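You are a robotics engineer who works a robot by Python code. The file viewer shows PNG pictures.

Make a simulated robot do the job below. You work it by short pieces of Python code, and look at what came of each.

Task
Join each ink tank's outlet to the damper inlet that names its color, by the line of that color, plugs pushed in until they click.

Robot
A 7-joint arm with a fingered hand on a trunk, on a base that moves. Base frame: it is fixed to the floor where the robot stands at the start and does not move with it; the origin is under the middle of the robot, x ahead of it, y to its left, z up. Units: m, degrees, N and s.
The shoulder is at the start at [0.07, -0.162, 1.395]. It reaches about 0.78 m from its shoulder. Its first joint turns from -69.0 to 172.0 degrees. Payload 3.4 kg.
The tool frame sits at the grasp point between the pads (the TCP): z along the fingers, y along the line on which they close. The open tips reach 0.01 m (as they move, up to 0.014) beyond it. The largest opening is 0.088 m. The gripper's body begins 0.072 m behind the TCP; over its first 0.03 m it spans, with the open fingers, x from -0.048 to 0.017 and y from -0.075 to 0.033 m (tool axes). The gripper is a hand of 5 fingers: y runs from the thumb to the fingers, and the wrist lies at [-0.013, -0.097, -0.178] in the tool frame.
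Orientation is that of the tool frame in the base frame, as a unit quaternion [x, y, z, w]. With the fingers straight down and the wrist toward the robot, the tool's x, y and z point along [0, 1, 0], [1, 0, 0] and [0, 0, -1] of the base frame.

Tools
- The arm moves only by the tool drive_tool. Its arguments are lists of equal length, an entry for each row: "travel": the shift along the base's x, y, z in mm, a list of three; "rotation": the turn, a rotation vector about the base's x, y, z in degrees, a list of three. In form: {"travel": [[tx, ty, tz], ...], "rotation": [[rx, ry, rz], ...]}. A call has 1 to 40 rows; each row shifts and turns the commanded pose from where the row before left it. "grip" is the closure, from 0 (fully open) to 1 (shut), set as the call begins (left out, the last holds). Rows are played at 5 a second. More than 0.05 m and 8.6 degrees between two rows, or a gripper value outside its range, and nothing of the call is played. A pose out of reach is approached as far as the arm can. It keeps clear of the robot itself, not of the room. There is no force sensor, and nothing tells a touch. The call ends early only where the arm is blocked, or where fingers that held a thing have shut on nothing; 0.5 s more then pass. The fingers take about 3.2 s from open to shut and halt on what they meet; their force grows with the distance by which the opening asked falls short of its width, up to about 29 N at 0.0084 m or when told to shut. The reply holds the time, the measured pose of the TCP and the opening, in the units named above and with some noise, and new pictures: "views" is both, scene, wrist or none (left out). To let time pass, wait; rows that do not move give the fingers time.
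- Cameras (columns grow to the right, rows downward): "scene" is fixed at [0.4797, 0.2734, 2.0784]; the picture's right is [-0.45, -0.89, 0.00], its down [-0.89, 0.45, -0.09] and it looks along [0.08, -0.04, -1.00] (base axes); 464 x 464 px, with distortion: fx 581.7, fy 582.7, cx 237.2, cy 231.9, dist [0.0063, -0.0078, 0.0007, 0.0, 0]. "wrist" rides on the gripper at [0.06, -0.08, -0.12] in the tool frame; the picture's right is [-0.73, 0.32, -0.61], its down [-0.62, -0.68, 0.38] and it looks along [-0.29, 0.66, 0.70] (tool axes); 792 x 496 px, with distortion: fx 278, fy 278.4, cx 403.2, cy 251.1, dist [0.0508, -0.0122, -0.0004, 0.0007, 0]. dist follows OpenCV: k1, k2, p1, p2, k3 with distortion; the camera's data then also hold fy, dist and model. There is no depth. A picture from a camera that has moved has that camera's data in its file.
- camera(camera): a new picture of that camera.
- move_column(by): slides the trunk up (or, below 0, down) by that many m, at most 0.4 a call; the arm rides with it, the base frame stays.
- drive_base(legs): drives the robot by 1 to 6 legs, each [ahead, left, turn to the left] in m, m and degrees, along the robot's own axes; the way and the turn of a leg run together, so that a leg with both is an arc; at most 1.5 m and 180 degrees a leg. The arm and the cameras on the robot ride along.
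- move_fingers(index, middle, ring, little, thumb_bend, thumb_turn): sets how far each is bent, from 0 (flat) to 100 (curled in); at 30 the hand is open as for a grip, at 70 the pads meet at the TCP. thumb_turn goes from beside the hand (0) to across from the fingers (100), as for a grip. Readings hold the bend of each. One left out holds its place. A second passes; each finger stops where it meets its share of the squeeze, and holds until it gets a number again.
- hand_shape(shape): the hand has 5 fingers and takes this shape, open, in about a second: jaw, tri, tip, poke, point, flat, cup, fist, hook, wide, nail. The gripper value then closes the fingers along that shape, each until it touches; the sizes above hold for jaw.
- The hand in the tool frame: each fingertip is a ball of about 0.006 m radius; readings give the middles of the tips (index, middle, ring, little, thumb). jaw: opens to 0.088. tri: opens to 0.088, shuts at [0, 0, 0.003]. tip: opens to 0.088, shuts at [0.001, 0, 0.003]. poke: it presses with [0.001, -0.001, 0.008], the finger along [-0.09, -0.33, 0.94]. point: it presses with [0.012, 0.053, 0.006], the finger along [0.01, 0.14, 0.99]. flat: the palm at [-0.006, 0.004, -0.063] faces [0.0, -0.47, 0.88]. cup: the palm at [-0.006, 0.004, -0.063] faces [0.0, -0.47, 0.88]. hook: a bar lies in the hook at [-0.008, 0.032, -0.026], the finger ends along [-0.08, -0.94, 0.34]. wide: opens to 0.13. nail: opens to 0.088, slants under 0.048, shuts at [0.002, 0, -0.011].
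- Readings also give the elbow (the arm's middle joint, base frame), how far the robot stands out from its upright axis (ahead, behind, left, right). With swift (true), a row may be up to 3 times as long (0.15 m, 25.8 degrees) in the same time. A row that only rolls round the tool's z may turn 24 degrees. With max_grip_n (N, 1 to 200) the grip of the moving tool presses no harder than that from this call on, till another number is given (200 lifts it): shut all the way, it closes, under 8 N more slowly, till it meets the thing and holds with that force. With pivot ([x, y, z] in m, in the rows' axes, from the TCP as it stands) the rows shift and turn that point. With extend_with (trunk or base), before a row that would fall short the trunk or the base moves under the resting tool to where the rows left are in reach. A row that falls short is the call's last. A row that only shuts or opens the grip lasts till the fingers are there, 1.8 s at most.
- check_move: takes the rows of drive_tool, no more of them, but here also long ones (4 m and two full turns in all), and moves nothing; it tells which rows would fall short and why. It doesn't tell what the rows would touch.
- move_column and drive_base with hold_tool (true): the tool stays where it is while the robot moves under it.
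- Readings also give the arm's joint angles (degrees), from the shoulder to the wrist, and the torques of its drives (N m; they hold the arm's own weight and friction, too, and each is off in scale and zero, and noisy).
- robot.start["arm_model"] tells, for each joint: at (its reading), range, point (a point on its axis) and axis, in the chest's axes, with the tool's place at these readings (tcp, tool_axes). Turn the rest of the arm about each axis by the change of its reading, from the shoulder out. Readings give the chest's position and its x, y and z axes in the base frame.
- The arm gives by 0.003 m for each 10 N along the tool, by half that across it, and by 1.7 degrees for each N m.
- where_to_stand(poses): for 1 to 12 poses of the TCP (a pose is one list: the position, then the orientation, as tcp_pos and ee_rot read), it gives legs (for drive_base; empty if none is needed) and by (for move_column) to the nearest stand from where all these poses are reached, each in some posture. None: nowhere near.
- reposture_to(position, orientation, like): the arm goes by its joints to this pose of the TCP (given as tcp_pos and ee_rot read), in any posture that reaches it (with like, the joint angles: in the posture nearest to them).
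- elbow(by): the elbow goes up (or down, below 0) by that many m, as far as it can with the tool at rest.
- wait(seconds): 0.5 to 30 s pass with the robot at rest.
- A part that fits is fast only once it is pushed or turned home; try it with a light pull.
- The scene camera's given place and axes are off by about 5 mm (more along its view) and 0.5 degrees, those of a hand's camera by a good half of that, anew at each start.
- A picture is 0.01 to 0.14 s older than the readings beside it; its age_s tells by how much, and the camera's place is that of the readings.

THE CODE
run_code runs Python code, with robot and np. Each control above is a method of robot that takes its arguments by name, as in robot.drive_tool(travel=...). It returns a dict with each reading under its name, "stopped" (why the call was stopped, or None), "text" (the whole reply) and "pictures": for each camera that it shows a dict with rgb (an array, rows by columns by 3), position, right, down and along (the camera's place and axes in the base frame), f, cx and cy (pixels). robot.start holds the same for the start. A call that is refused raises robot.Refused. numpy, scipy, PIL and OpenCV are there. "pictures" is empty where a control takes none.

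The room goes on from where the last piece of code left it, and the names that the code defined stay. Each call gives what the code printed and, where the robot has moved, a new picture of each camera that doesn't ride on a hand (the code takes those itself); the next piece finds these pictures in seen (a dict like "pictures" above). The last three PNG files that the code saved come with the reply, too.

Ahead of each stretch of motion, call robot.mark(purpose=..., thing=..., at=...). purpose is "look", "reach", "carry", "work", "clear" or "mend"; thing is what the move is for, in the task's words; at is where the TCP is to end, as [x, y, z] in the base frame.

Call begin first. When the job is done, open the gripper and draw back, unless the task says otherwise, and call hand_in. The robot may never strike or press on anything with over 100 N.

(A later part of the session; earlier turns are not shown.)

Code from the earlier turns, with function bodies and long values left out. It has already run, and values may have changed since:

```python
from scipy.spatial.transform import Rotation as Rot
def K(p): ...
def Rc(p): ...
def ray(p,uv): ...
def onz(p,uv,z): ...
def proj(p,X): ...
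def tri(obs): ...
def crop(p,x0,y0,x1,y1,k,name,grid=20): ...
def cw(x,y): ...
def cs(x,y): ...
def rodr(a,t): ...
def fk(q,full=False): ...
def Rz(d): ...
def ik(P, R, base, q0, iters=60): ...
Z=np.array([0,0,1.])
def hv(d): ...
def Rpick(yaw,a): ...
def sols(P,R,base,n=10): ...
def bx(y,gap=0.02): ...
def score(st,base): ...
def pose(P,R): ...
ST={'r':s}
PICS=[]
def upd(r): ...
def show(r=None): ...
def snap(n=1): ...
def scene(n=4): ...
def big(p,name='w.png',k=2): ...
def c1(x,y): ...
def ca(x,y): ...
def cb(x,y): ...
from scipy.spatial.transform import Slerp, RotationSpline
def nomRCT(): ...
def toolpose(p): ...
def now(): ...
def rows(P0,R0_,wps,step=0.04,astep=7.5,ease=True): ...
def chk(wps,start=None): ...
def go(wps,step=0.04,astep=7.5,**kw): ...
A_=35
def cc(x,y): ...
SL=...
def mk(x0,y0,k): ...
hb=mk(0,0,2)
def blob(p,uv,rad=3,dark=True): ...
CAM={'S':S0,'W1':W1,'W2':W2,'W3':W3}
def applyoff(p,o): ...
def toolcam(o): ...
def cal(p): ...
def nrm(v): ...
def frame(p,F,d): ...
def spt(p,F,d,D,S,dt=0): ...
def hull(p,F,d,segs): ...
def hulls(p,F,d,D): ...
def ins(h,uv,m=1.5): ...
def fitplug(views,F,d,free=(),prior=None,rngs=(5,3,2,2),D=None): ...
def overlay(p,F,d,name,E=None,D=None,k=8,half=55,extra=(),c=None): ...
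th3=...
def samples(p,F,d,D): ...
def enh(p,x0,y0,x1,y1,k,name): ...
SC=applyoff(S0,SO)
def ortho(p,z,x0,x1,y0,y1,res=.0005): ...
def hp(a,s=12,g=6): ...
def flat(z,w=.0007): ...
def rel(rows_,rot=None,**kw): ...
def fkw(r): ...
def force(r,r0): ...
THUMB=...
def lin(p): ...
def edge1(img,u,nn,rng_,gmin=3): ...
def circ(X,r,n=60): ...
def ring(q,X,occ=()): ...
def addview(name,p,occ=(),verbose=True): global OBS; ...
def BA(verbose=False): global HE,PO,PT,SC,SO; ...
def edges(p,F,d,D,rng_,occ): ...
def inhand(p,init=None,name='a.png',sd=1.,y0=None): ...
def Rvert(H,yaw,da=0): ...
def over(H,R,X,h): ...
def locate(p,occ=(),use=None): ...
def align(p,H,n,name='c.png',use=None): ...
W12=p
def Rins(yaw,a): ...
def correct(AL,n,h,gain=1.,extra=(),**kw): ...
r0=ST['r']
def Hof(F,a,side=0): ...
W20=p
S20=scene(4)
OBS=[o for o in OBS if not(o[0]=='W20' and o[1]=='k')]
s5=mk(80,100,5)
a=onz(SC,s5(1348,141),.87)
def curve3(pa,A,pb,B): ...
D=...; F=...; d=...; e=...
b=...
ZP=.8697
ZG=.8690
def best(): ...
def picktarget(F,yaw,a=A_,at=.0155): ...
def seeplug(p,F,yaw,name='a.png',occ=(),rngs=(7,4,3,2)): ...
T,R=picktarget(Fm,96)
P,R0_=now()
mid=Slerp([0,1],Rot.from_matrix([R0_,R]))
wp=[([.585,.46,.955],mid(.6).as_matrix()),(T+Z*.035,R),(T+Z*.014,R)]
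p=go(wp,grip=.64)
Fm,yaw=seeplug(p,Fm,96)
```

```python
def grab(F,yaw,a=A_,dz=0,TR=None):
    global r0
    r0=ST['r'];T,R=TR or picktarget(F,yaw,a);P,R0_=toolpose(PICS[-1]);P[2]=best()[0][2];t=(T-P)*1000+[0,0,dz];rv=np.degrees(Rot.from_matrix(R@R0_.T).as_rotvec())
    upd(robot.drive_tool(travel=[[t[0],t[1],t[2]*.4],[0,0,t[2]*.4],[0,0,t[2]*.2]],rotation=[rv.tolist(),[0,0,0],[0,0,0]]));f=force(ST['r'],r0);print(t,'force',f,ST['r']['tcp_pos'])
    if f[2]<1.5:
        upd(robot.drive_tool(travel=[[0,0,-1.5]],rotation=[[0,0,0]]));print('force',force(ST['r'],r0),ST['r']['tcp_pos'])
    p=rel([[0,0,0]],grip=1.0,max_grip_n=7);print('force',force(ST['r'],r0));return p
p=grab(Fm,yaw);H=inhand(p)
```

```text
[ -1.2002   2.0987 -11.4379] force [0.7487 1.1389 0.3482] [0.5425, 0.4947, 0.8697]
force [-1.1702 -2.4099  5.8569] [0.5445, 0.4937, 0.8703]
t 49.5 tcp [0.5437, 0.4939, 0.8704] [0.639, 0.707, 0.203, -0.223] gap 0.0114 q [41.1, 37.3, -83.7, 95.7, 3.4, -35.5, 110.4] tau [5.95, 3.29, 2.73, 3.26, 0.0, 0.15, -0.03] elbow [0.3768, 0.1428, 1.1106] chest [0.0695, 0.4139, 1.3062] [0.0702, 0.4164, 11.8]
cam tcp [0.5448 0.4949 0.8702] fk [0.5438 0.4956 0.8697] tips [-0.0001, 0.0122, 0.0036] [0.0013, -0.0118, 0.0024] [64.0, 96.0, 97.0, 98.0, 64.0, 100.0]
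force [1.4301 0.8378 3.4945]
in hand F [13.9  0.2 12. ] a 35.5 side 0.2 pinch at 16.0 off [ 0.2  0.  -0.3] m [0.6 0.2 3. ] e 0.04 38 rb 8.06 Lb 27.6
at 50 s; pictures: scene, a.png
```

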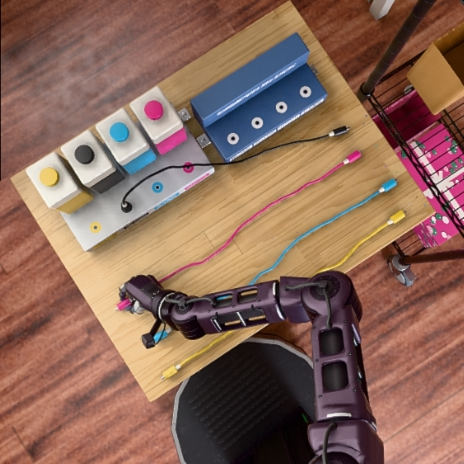

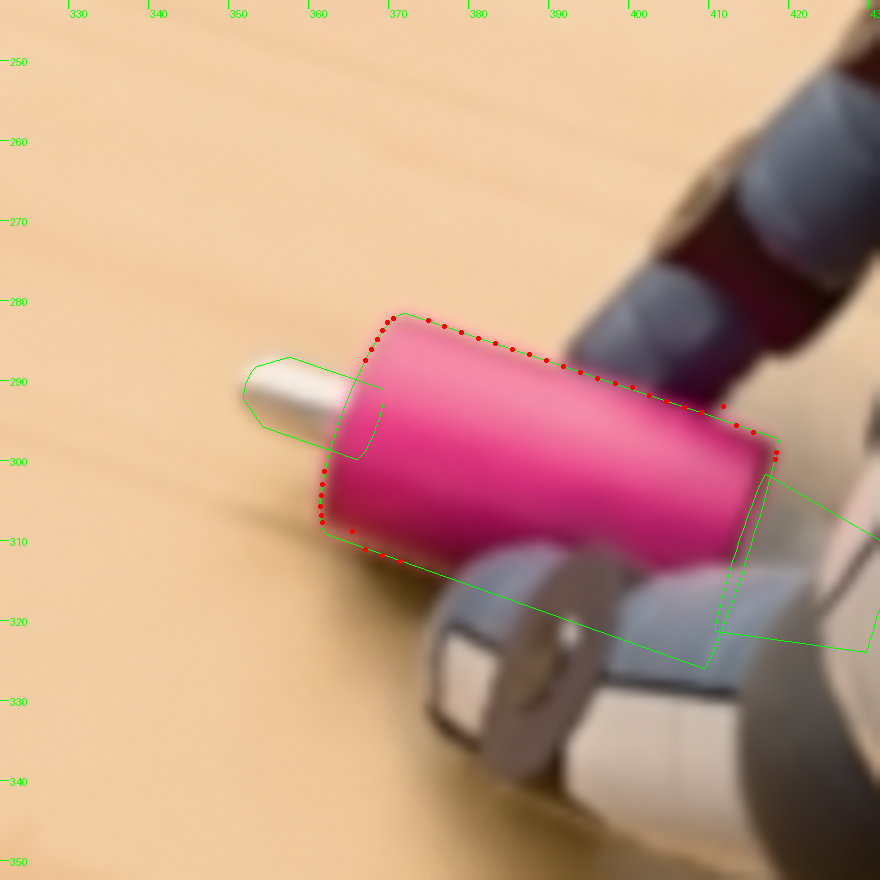

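```python
def inhand(p,init=None,name='a.png',sd=1.,rngs=(6,4,3),occ=()):
    q=toolcam(HE);q['rgb']=p['rgb'];my=p['tips'][[0,4]].mean(0)[1];m=np.array([.0022,my,.0014])
    d0=np.array([np.cos(np.radians(A_)),0,np.sin(np.radians(A_))]);F0,d0=init or (m+d0*.0155,d0)
    def pr(F,d):
        v=m-F;v=v-d*(v@d);return np.r_[v/np.array([.0006,.0007,.0006]),d[1]/np.radians(sd)]
    F,d,D,E,e=fitplug([(q,[THUMB]+list(occ))],F0,d0,prior=pr,rngs=rngs)
    F,d,D,E,e=fitplug([(q,[THUMB]+list(occ))],F,d,prior=pr,rngs=(2,2),free=('rb','Lb'))
    v=F+d*((m-F)@d)-m
    print('in hand F',(F*1000).round(1),'a %.1f side %.1f pinch at %.1f'%(np.degrees(np.arctan2(d[2],d[0])),np.degrees(np.arcsin(d[1])),(F-m)@d*1000),'off',(v*1000).round(1),'my %.1f'%(my*1e3),'e %.2f'%e,len(E[0]),'rb %.2f Lb %.1f'%(D['rb']*1e3,D['Lb']*1e3))
    if name: overlay(q,F,d,name,E[0],D)
    return F,d
def sl(A,B,t): return Slerp([0,1],Rot.from_matrix([A,B]))(t).as_matrix()
H=inhand(p,None,None)
P,R=now();Re=Rins(-20,33)
wp=[(P+[.003,-.005,.03],R),([.585,.44,1.0],sl(R,Re,.45)),([.64,.36,1.04],sl(R,Re,.9)),([.685,.28,.985],Re)];c=chk(wp+[([.73,.254,.92],Re)])
robot.mark(purpose='carry',thing="magenta line's left plug to the magenta tank's outlet",at=[.73,.255,.94])
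p=go(wp,max_grip_n=22);big(p);H=inhand(p,H)
```

```text
in hand F [14.5 -0.7 10.4] a 35.5 side 0.1 pinch at 15.2 off [-0.1 -0.9  0.2] my 0.2 e 0.05 38 rb 7.96 Lb 27.3
every row is in reach
fingertips at the last pose, as now bent (base frame): [[0.735, 0.264, 0.916], [0.695, 0.262, 0.948], [0.697, 0.259, 0.963], [0.697, 0.257, 0.973], [0.724, 0.242, 0.916]]
17 rows; err mm [-2.3 -0.6 -2.1] deg [ 0.21 -0.07 -0.2 ]
t 54.1 tcp [0.6816, 0.2794, 0.9817] [0.155, 0.865, -0.082, 0.47] gap 0.0108 q [74.6, 58.2, -114.3, 101.6, -20.6, -36.4, 44.9] tau [8.89, 2.42, 4.99, 1.86, -0.32, -0.21, 0.04] elbow [0.3942, 0.0667, 1.2434] chest [0.0696, 0.4128, 1.304] [0.0702, 0.4164, 11.8]
in hand F [15.  -0.2  9.9] a 32.8 side 0.4 pinch at 15.4 off [-0.1 -1.1  0.2] my 0.8 e 0.08 38 rb 7.89 Lb 28.2
at 54 s; pictures: scene, w.png, a.png
```

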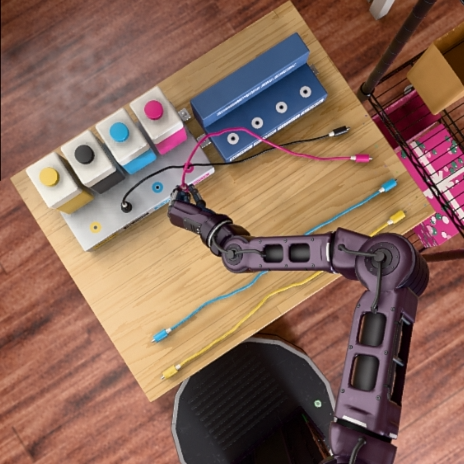

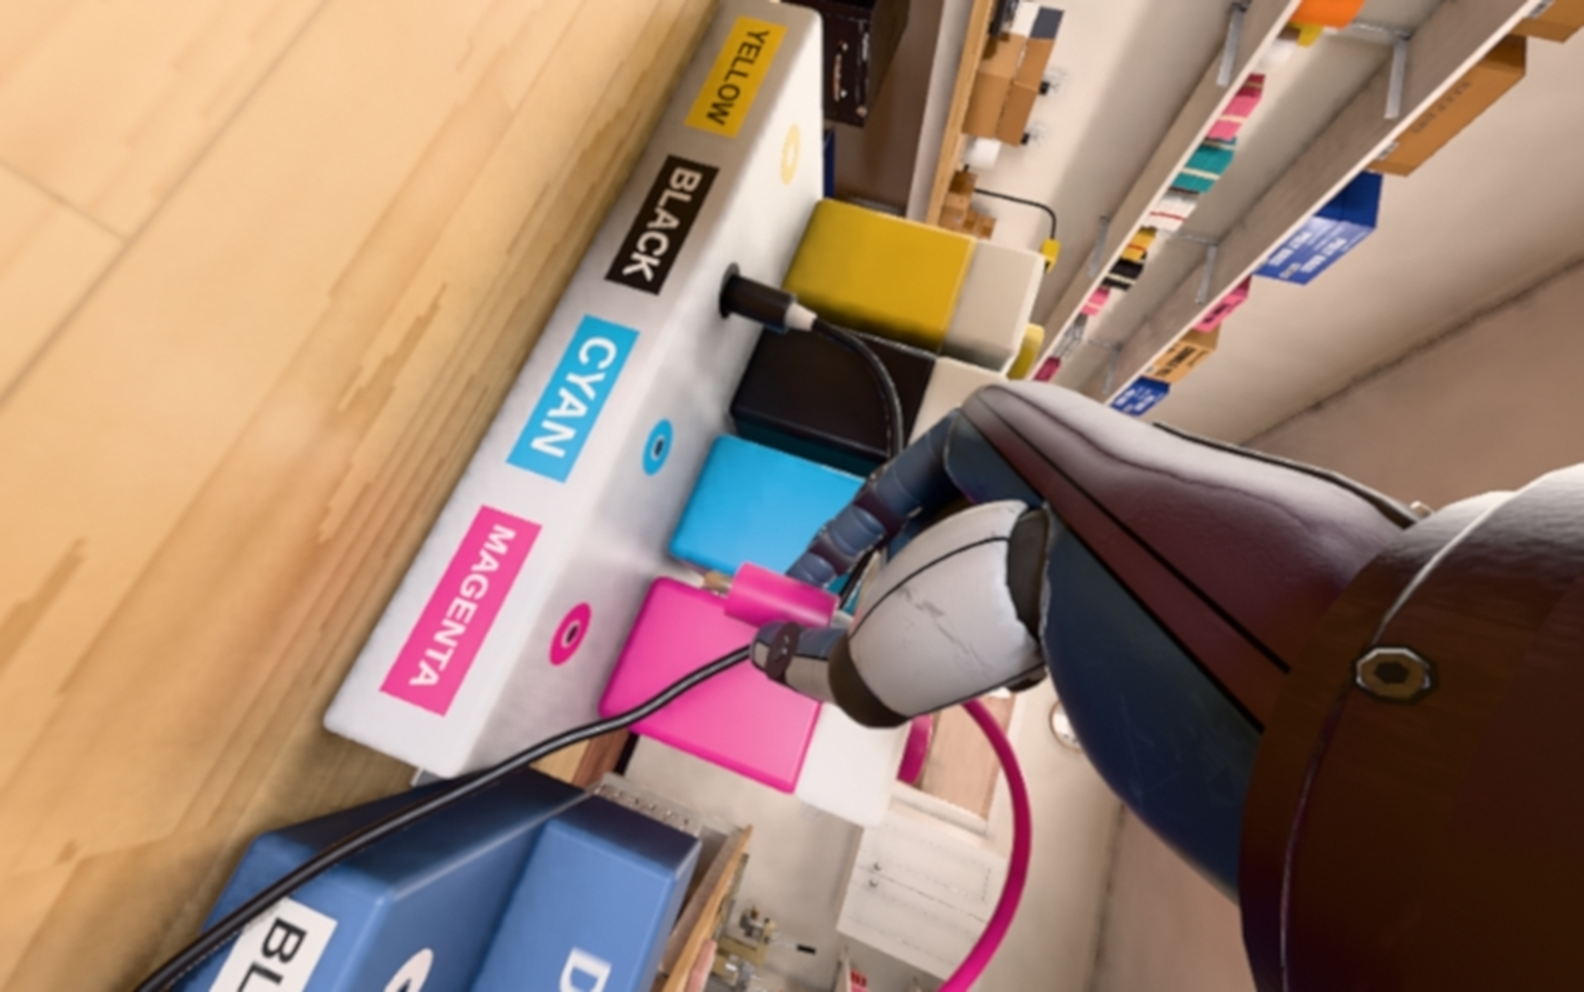

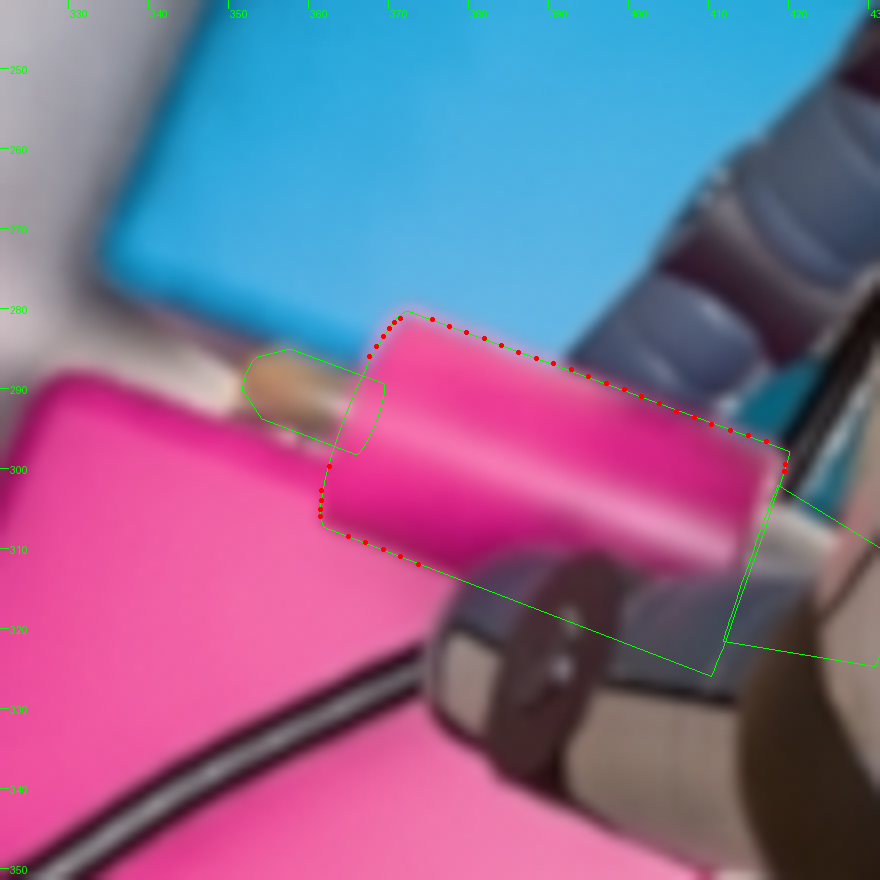

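```python
p=snap(1);H=inhand(p,H,None)
R=Rvert(H,-15,0);T=over(H,R,PT['m'],.004)
wp=[(T-hv(-10)*.032+Z*.008,R),(T,R)]
robot.mark(purpose='carry',thing="magenta line's left plug to the magenta tank's outlet",at=T.tolist())
p=go(wp,step=.016);big(p);H=inhand(p,H);AL=align(p,H,'m')
```

```text
in hand F [15.  -0.2 10. ] a 32.9 side 0.5 pinch at 15.4 off [-0.1 -1.1  0.2] my 0.8 e 0.06 38 rb 7.89 Lb 28.1
6 rows; err mm [-0.1  0.8  0.3] deg [-0.18  0.2  -0.41]
t 55.6 tcp [0.7311, 0.2558, 0.9364] [0.114, 0.871, -0.069, 0.474] gap 0.0108 q [62.5, 53.3, -101.8, 78.4, -42.6, -17.0, 60.2] tau [8.82, 4.36, 5.07, 0.78, -0.23, -0.26, 0.08] elbow [0.3943, 0.0841, 1.2063] chest [0.0699, 0.4129, 1.304] [0.0702, 0.4164, 11.8]
in hand F [14.5 -0.1 10.8] a 36.5 side 0.0 pinch at 15.5 off [-0.1 -0.9  0.2] my 0.8 e 0.15 35 rb 7.67 Lb 27.2
rings ['k', 'c', 'm'] corr [-0.17 -0.48  0.08] [ 0.   -0.    0.02] res [ 0.01  0.02  0.03 -0.01 -0.04 -0.03]
tip - socket mm [1.2 0.6 3.9] lean deg [ 3.2 -1.6]
at 56 s; pictures: scene, w.png, a.png, c.png
```

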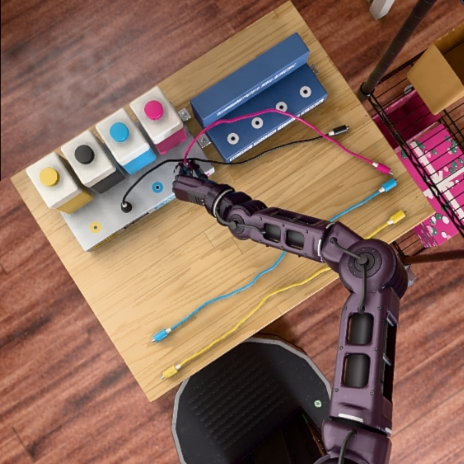

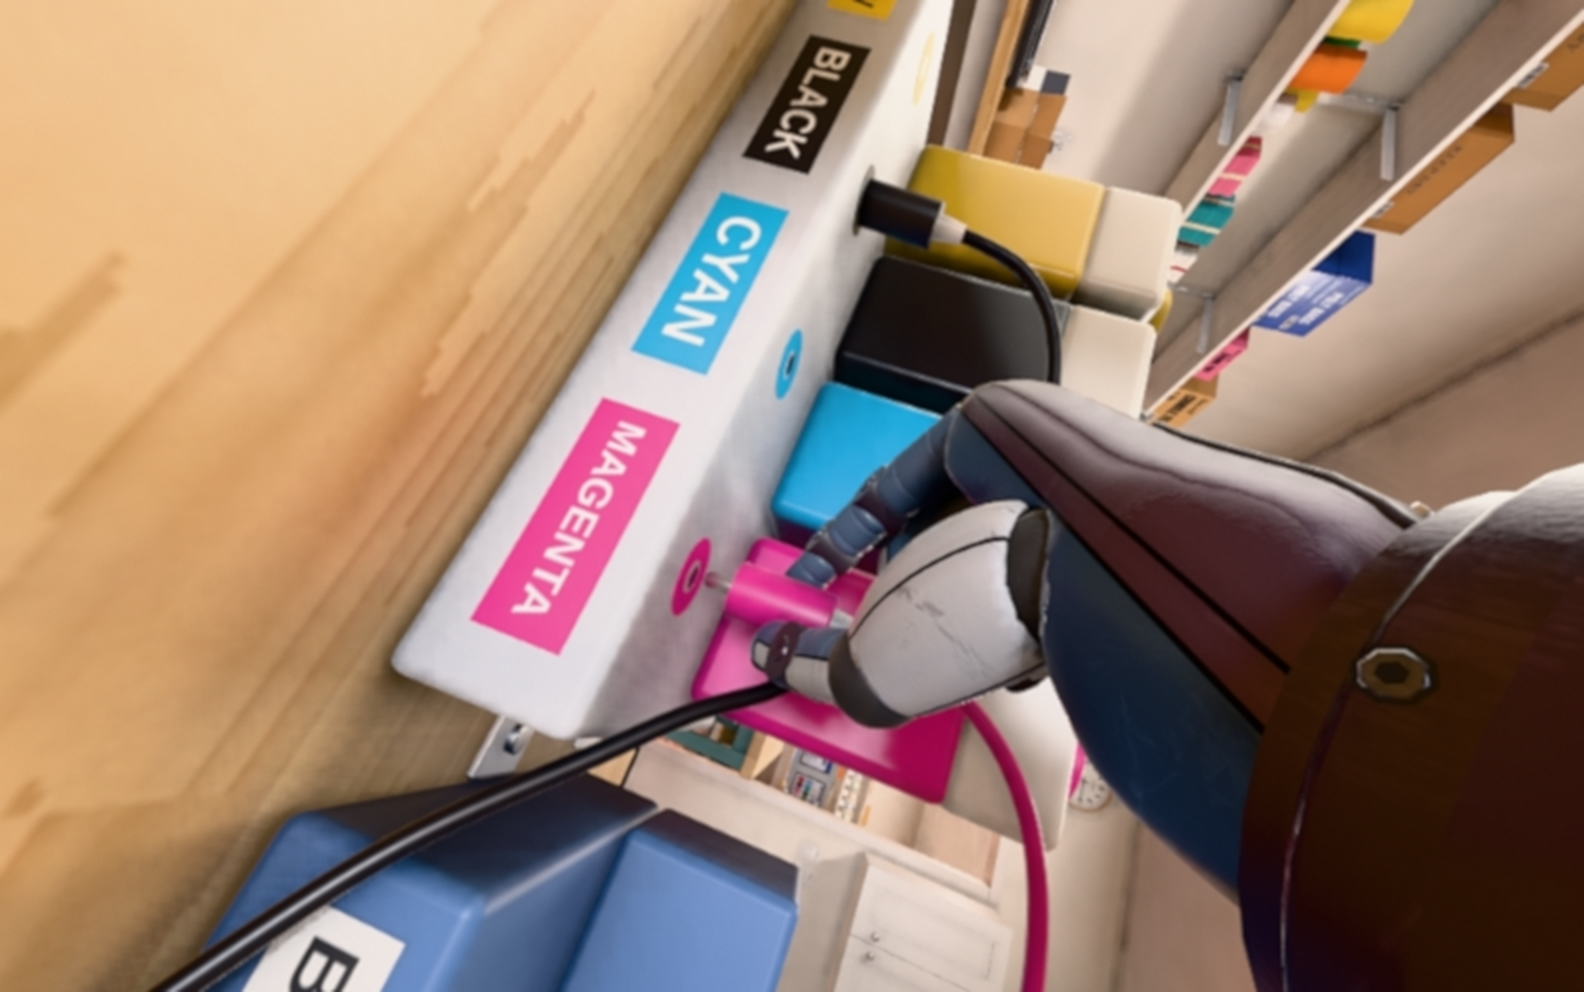

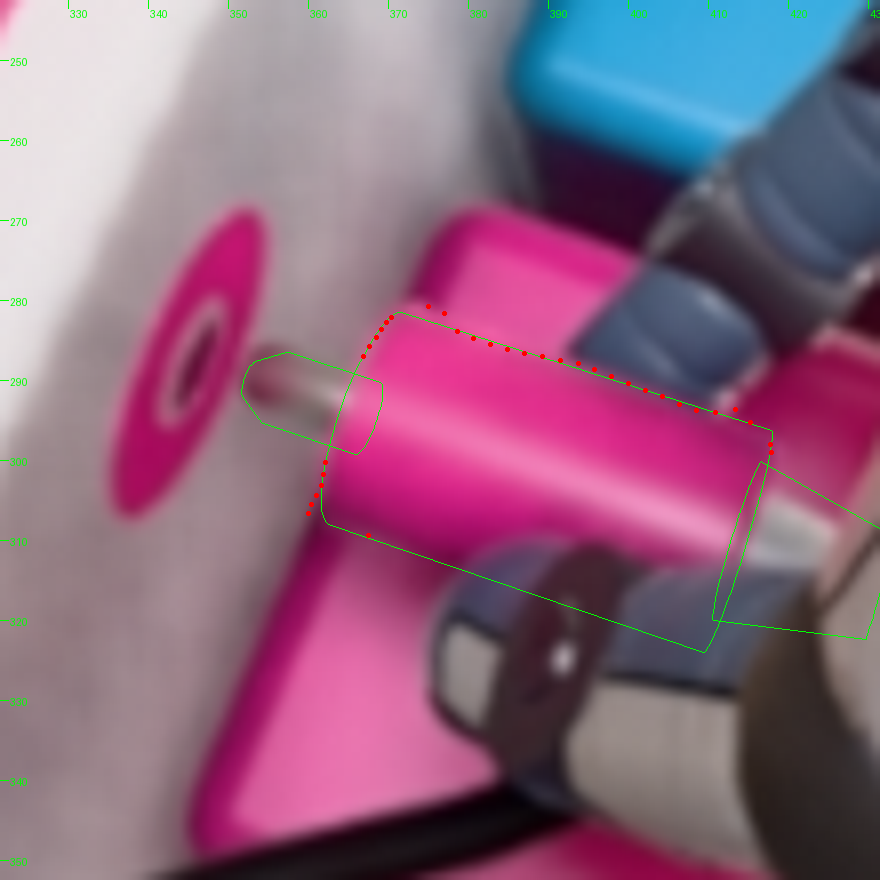

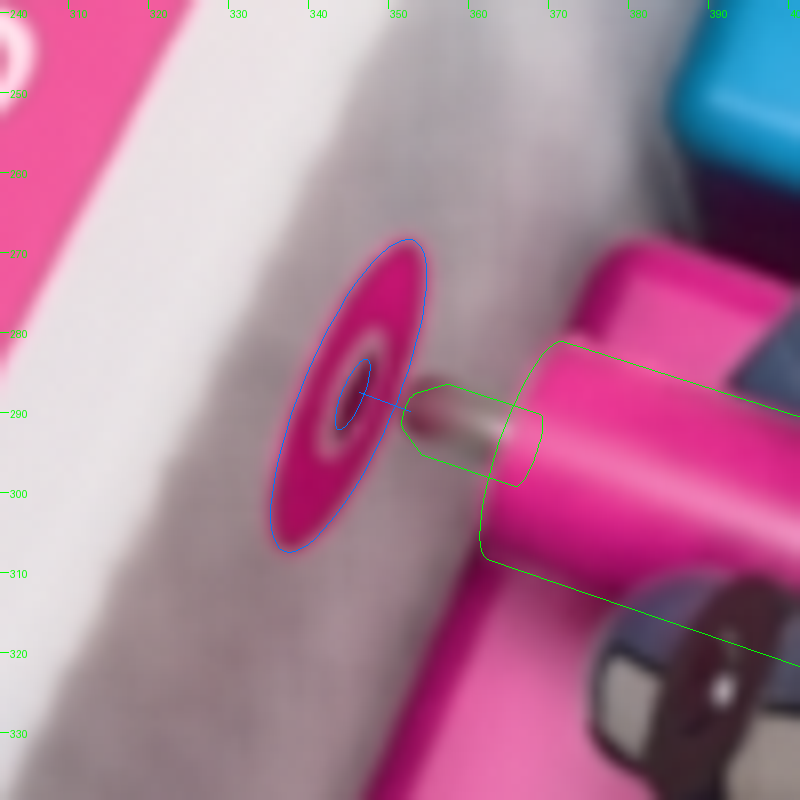

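```python
H=Hof([14.8,-.2,10.3],34.,.3);AL=align(p,H,'m')
def enter(AL,n,what,depth=5):
    global r0
    r0=ST['r'];P,R,tip,d=AL;e=(PT[n]-tip)*1000
    robot.mark(purpose='work',thing=what,at=(P+np.array([e[0],e[1],e[2]-9])/1000).tolist())
    z=(e[2]-depth+1)/3
    p=rel([[e[0],e[1],-1],[0,0,z],[0,0,z],[0,0,z]]);print('force',force(ST['r'],r0));return p
p=enter(AL,'m',"magenta line's left plug into the magenta tank's outlet")
crop(p,320,240,440,360,8,'a.png',10);AL=align(p,H,'m')
```

```text
rings ['k', 'c', 'm'] corr [-0.17 -0.48  0.08] [ 0.   -0.    0.02] res [ 0.01  0.02  0.03 -0.01 -0.04 -0.03]
tip - socket mm [0.2 0.9 4. ] lean deg [ 0.8 -0.6]
t 57.2 tcp [0.7315, 0.255, 0.9298] [0.111, 0.871, -0.066, 0.474] gap 0.0107 q [60.5, 52.4, -100.4, 76.0, -49.0, -16.2, 65.6] tau [7.6, 5.12, 3.22, 0.29, 0.08, 0.0, 0.07] elbow [0.3931, 0.0862, 1.1988] chest [0.0692, 0.4128, 1.3059] [0.0702, 0.4164, 11.9]
cam tcp [0.7324 0.2553 0.9287] fk [0.7311 0.2566 0.9299] tips [0.0009, 0.0107, 0.0048] [-0.0012, -0.0114, 0.0017] [64.0, 100.0, 100.0, 100.0, 65.0, 100.0]
force [0.7953 1.6905 2.8912]
rings ['k', 'c', 'm'] corr [ 0.57 -0.1  -0.85] [ 0.03  0.02 -0.  ] res [-0.02 -0.12  0.07  0.11 -0.03 -0.01]
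tip - socket mm [ 0.4  0.7 -3.7] lean deg [ 1.2 -0.5]
at 57 s; pictures: scene, a.png, c.png
```

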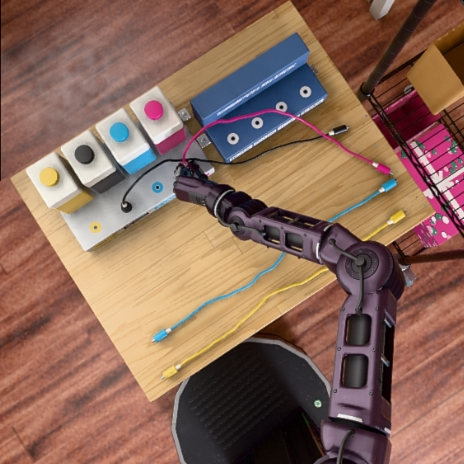

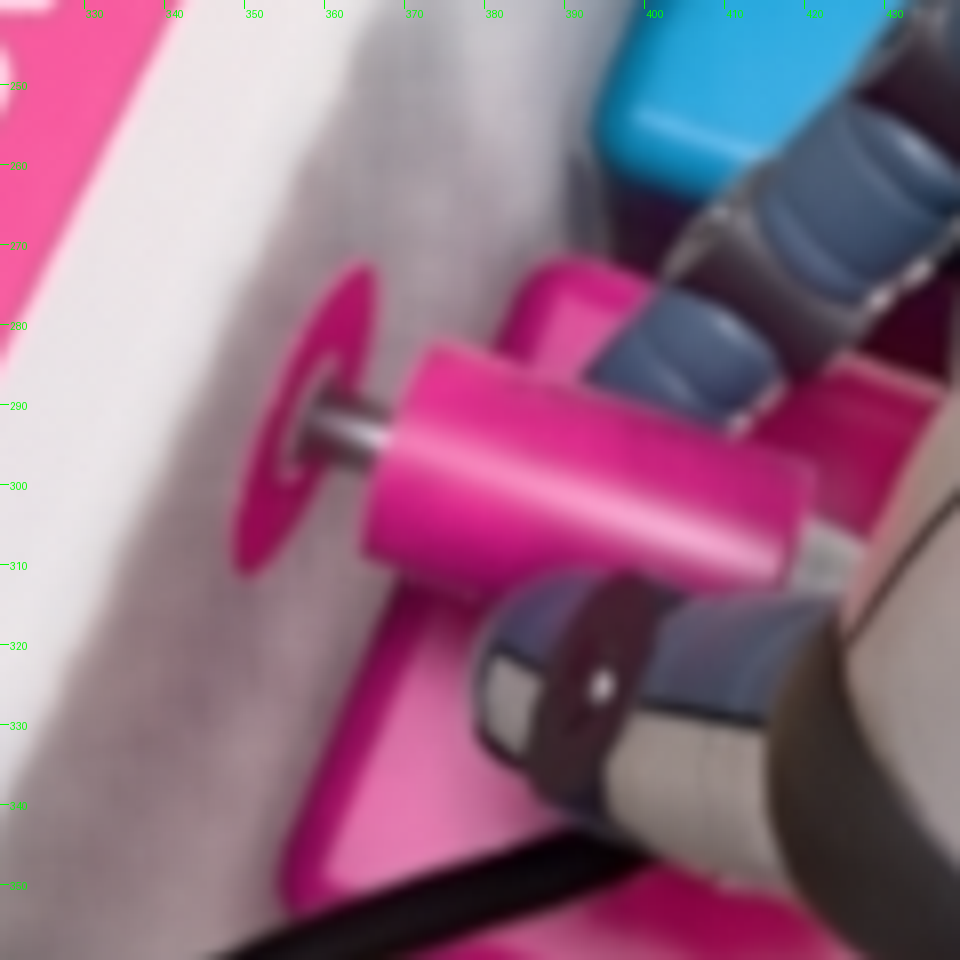

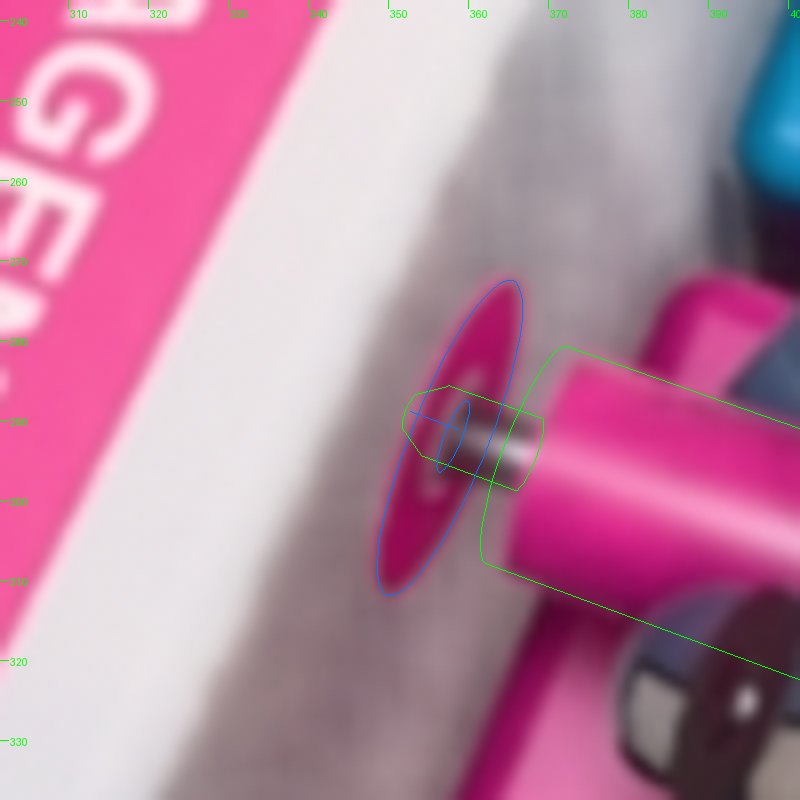

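```python
def press(AL,dy=-1.2,df=0.,dz=-14):
    R=AL[1];f=nrm([R[0,2],R[1,2],0]);v=dy*R[:,1]+df*f
    p=rel([[v[0]/2,v[1]/2,dz/5]]*2+[[0,0,dz/5]]*3);print('force',force(ST['r'],r0));crop(p,320,240,440,360,8,'a.png',10);return p
p=press(AL)
```

```text
t 58.9 tcp [0.7302, 0.2562, 0.923] [0.113, 0.868, -0.064, 0.48] gap 0.0097 q [57.0, 51.5, -96.4, 73.6, -54.4, -15.4, 68.8] tau [0.84, 6.04, -1.11, -1.02, 0.57, 1.74, 0.28] elbow [0.3955, 0.0874, 1.1876] chest [0.0657, 0.4145, 1.3068] [0.0702, 0.4164, 11.9]
cam tcp [0.7318 0.2554 0.9231] fk [0.7325 0.2553 0.9214] tips [0.0, 0.0123, 0.0041] [-0.0057, -0.0093, 0.0009] [63.0, 100.0, 100.0, 100.0, 65.0, 100.0]
force [ 2.3389  3.8058 14.3094]
at 59 s; pictures: scene, a.png
```

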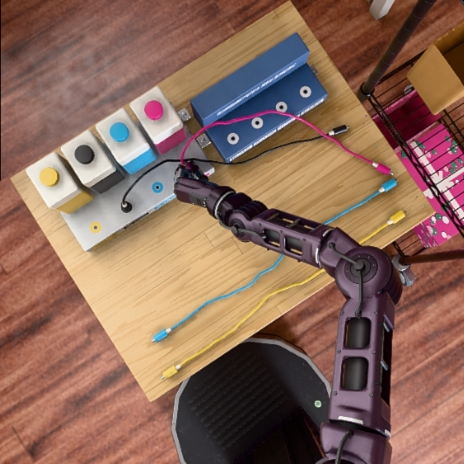

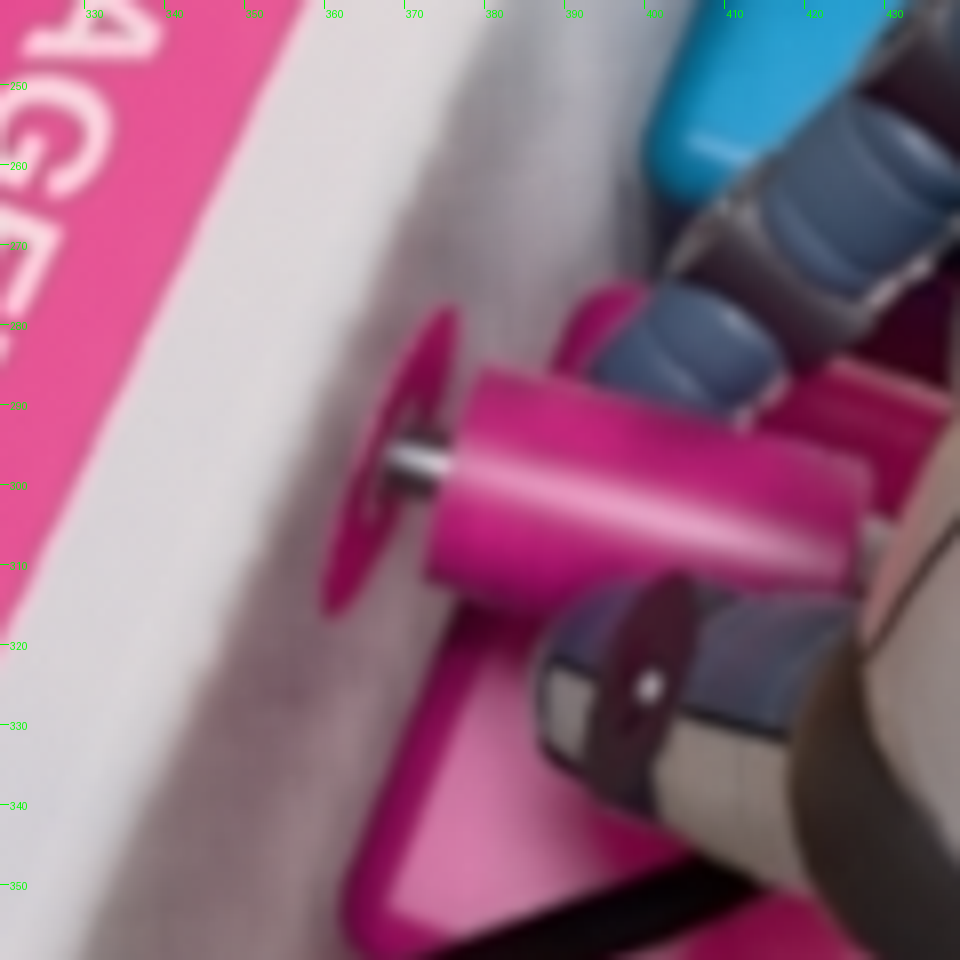

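```python
R=AL[1];v=-4*R[:,1]+1.2*hv(-15)
p=rel([[v[0]/2,v[1]/2,0]]*2);print('force',force(ST['r'],r0));crop(p,320,240,440,360,8,'a.png',10)
```

```text
t 59.6 tcp [0.731, 0.2537, 0.922] [0.112, 0.868, -0.062, 0.479] gap 0.01 q [56.1, 51.6, -94.9, 73.2, -56.5, -14.5, 70.2] tau [1.16, 8.94, -0.82, -3.29, 0.59, 1.42, 0.19] elbow [0.3925, 0.0899, 1.1865] chest [0.0678, 0.4145, 1.3066] [0.0702, 0.4165, 11.9]
cam tcp [0.7329 0.2549 0.9224] fk [0.7328 0.2545 0.9212] tips [0.0001, 0.0133, 0.0031] [-0.0048, -0.0083, 0.0] [63.0, 100.0, 100.0, 100.0, 64.0, 100.0]
force [ 0.5575  7.7786 14.7723]
at 60 s; pictures: scene, a.png
```

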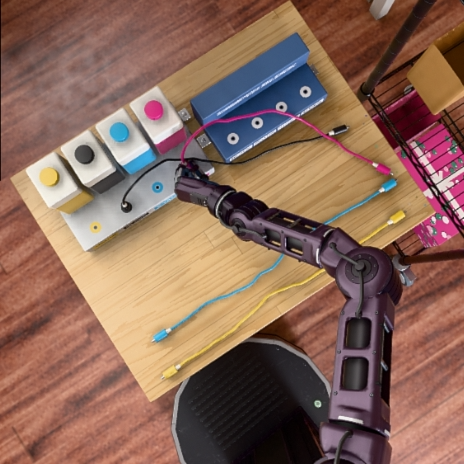

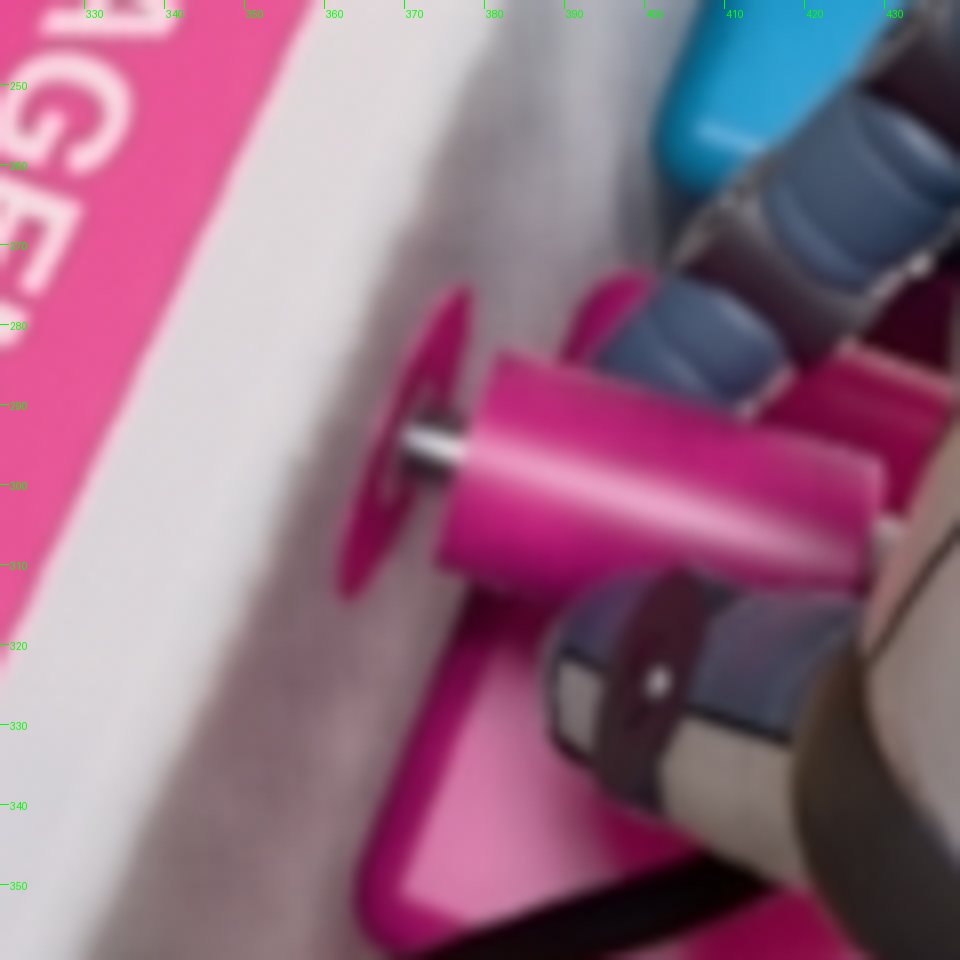

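```python
f=hv(-15);v=1.5*R[:,1]
p=rel([[v[0]/3,v[1]/3,0]]*3,[(f*10/3).tolist()]*3);print('force',force(ST['r'],r0));crop(p,320,240,440,360,8,'a.png',10)
```

```text
t 60.6 tcp [0.732, 0.2526, 0.9203] [0.155, 0.86, 0.012, 0.486] gap 0.01 q [43.8, 50.9, -77.1, 69.3, -97.9, -13.5, 108.1] tau [2.31, 7.9, 0.41, -2.22, 0.24, 1.85, 0.16] elbow [0.3654, 0.085, 1.1527] chest [0.066, 0.4151, 1.3068] [0.0702, 0.4164, 11.8]
cam tcp [0.7317 0.2522 0.9211] fk [0.7327 0.2533 0.9211] tips [0.0001, 0.0133, 0.0031] [-0.0048, -0.0083, 0.0] [63.0, 100.0, 100.0, 100.0, 64.0, 100.0]
force [5.5537 6.7375 8.4985]
at 61 s; pictures: scene, a.png
```

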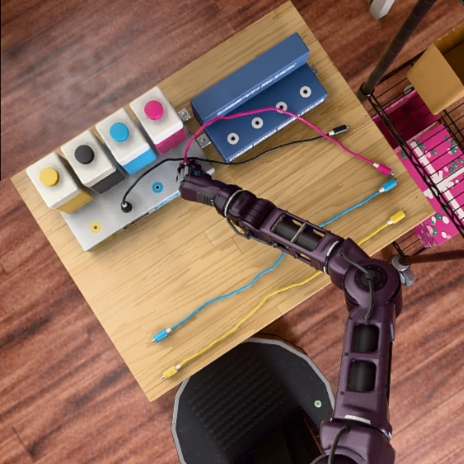

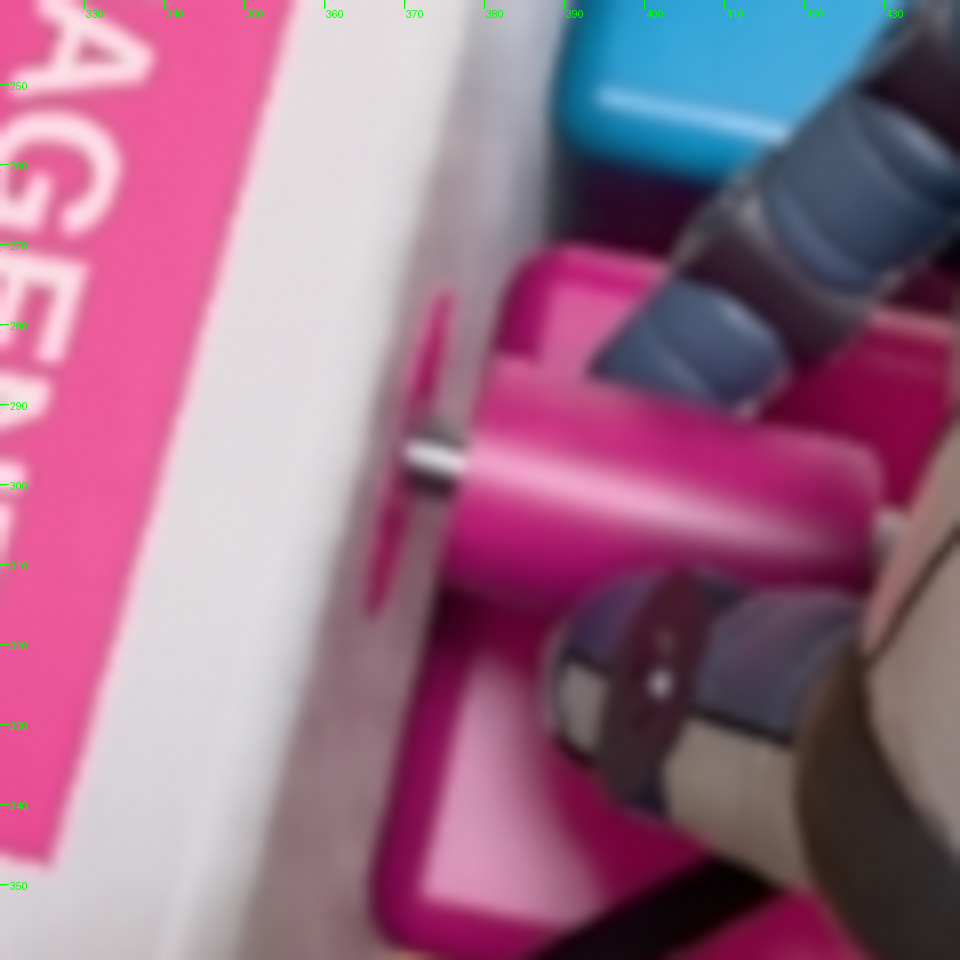

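```python
r1=ST['r']
p=rel([[-.5,0,-2],[-.5,0,-2]]);print('force change',force(ST['r'],r1));crop(p,320,240,440,360,8,'a.png',10)
```

```text
t 61.5 tcp [0.7295, 0.251, 0.9189] [0.156, 0.86, 0.013, 0.486] gap 0.01 q [43.6, 50.6, -77.6, 68.7, -98.6, -14.3, 108.9] tau [2.76, 8.45, 0.44, -2.29, 0.31, 1.85, 0.16] elbow [0.3697, 0.0851, 1.1519] chest [0.0681, 0.4144, 1.3055] [0.0702, 0.4164, 11.9]
cam tcp [0.7307 0.252  0.9176] fk [0.7314 0.253  0.917 ] tips [0.0001, 0.0133, 0.0031] [-0.0048, -0.0083, 0.0] [63.0, 100.0, 100.0, 100.0, 64.0, 100.0]
force change [ 0.264   0.5554 -0.3672]
at 62 s; pictures: scene, a.png
```

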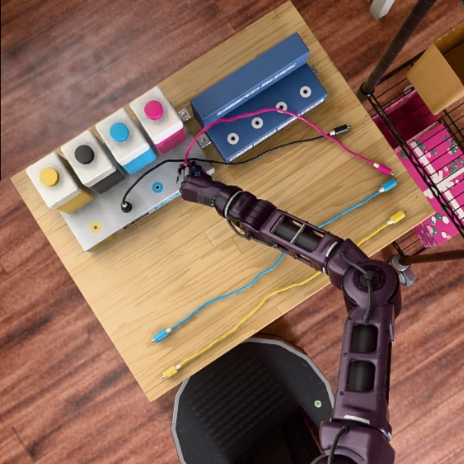

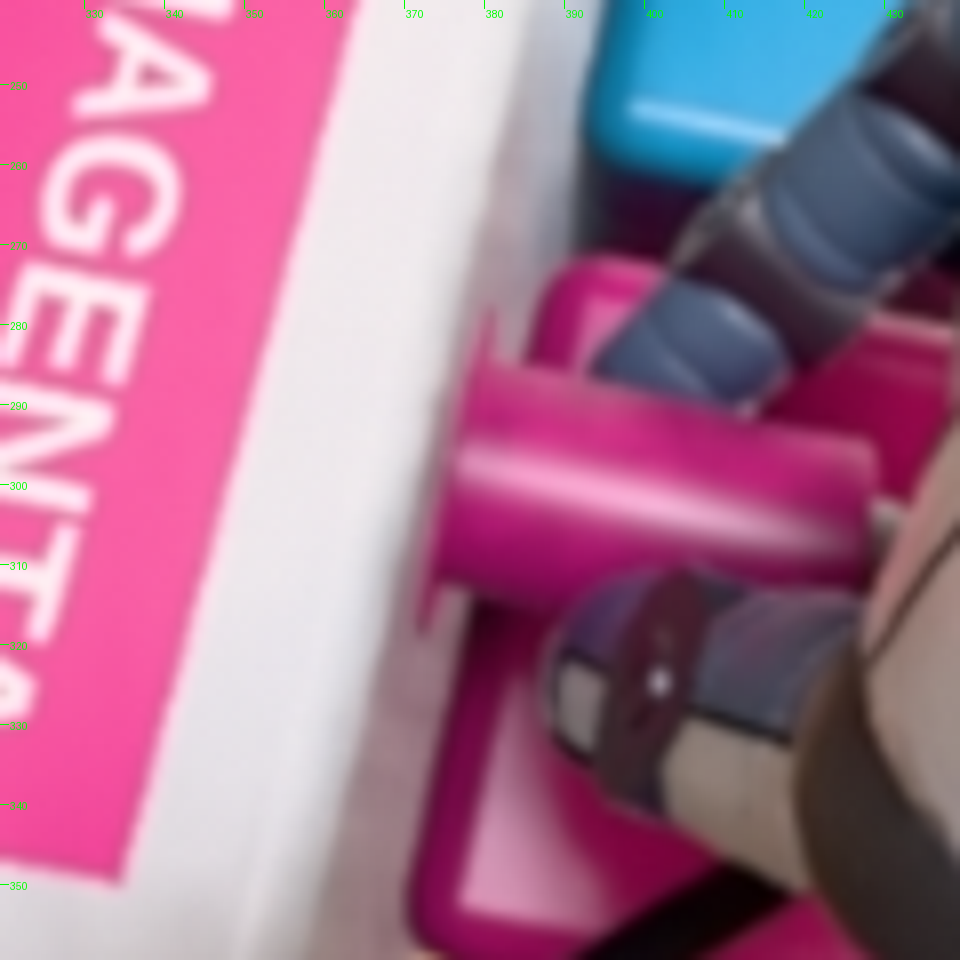

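```python
robot.mark(purpose='work',thing="magenta line's plug in the tank outlet (light pull)",at=[.731,.253,.924])
v=2.5*R[:,1]
p=rel([[v[0]/3,v[1]/3,4]]*3+[[0,0,3.5]],[(-f*10/3).tolist()]*3+[[0,0,0]]);print('force',force(ST['r'],r0));crop(p,320,240,440,360,8,'a.png',10)
```

```text
t 62.9 tcp [0.7311, 0.2537, 0.9218] [0.11, 0.872, -0.065, 0.472] gap 0.01 q [56.1, 52.6, -93.7, 75.4, -47.1, -13.8, 60.2] tau [12.56, 6.79, 6.96, 1.25, -0.33, -1.39, -0.08] elbow [0.3881, 0.0833, 1.1858] chest [0.0707, 0.4116, 1.3049] [0.0702, 0.4164, 11.8]
cam tcp [0.7321 0.2521 0.922 ] fk [0.7298 0.2547 0.9258] tips [0.0005, 0.0109, 0.0034] [0.0007, -0.01, 0.0023] [64.0, 100.0, 100.0, 100.0, 64.0, 100.0]
force [  5.5128   3.1788 -10.6345]
at 63 s; pictures: scene, a.png
```

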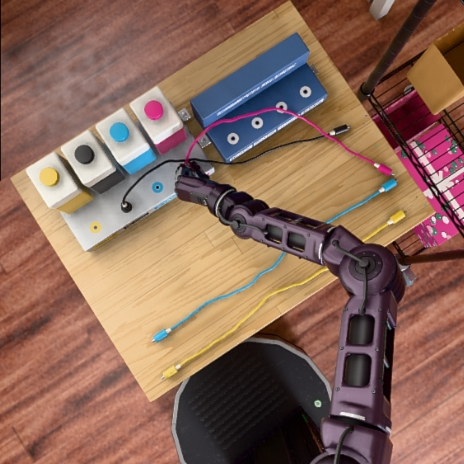

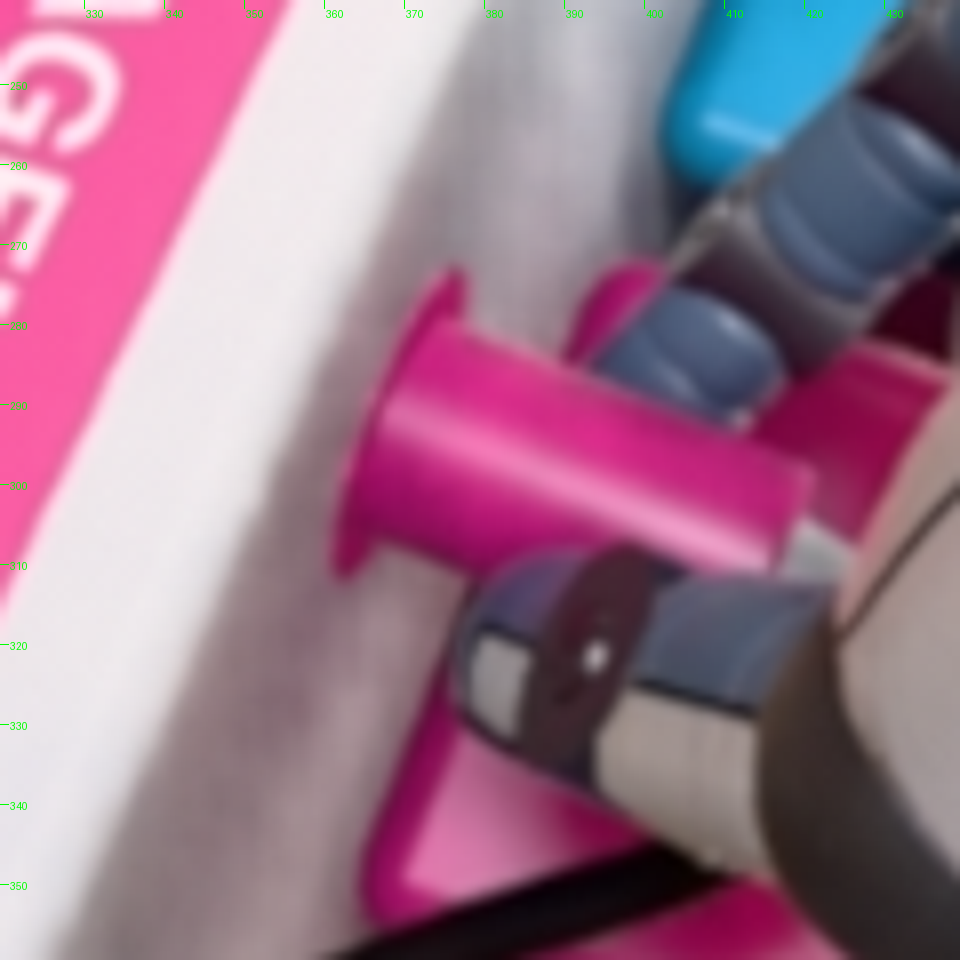

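```python
def release(what,yaw,dz=-4):
    P,R=now();robot.mark(purpose='clear',thing=what,at=(P-hv(yaw)*.07+Z*.03).tolist())
    upd(robot.drive_tool(travel=[[0,0,dz*.6],[0,0,dz*.4],[0,0,0],[0,0,0]],rotation=[[0,0,0]]*4,grip=.62));show()
    P,R=now();return [(P-hv(yaw)*.03+Z*.006,R),(P-hv(yaw)*.07+Z*.03,R)]
def fromscene(tip,col):
    a=onz(SC,tip,ZP);b=onz(SC,col,ZP);d=nrm(a-b);return b+d*.0325,np.degrees(np.arctan2(d[1],d[0]))
for n in SL: print(n,fromscene(*SL[n]))
Fc,yaw=fromscene(*SL['c']);T,R=picktarget(Fc,96)
wp=release("magenta line's plug in the tank outlet",-15);R0_=wp[0][1];wp[1]=(wp[1][0],sl(R0_,R,.12))
p=go(wp,step=.03);big(p)
wp=[([.55,.38,.97],sl(R0_,R,.6)),(T+Z*.035,R),(T+Z*.014,R)];c=chk(wp);assert 'would fall short' not in c
robot.mark(purpose='reach',thing="cyan line's left plug",at=T.tolist())
p=go(wp);Fc,yaw=seeplug(p,Fc,96)
```

```text
k (array([0.6011, 0.4923, 0.8697]), np.float64(96.06434898988012))
m (array([0.5406, 0.5128, 0.8697]), np.float64(95.90417302061901))
c (array([0.45  , 0.4736, 0.8697]), np.float64(95.35826427803981))
y (array([0.3747, 0.4882, 0.8697]), np.float64(96.49306393122758))
t 64.2 tcp [0.7307, 0.252, 0.9221] [0.111, 0.872, -0.065, 0.473] gap 0.0346 q [55.2, 52.2, -92.5, 74.6, -48.2, -13.5, 60.7] tau [8.81, 6.41, 4.67, 1.53, -0.09, -0.31, 0.07] elbow [0.3885, 0.0867, 1.1843] chest [0.0713, 0.4124, 1.3058] [0.0702, 0.4164, 11.9]
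3 rows; err mm [ 0.8 -1.  -1.3] deg [-0.7   0.06 -0.16]
t 65.5 tcp [0.664, 0.2704, 0.9532] [0.191, 0.895, -0.036, 0.401] gap 0.0346 q [64.8, 61.3, -104.5, 99.5, -20.5, -27.8, 49.5] tau [7.72, 3.95, 4.96, 1.64, -0.33, 0.06, 0.09] elbow [0.3748, 0.0479, 1.2239] chest [0.0712, 0.4123, 1.3058] [0.0702, 0.4164, 11.8]
every row is in reach
fingertips at the last pose, as now bent (base frame): [[0.475, 0.459, 0.881], [0.452, 0.425, 0.911], [0.45, 0.411, 0.909], [0.45, 0.399, 0.908], [0.428, 0.454, 0.881]]
14 rows; err mm [-1.1 -0.5  0.5] deg [ 0.05 -0.15 -0.42]
t 68.7 tcp [0.449, 0.4542, 0.8834] [0.64, 0.707, 0.202, -0.223] gap 0.0346 q [32.3, 48.1, -85.7, 116.9, -10.5, -45.8, 118.9] tau [5.77, 5.31, 3.67, 5.37, -0.35, 0.28, 0.01] elbow [0.3373, 0.0894, 1.1125] chest [0.0691, 0.4138, 1.3056] [0.0702, 0.4164, 11.8]
plug [0.4498 0.4737 0.8697] 96.7 0.12 46
at 69 s; pictures: scene, w.png, a.png
```

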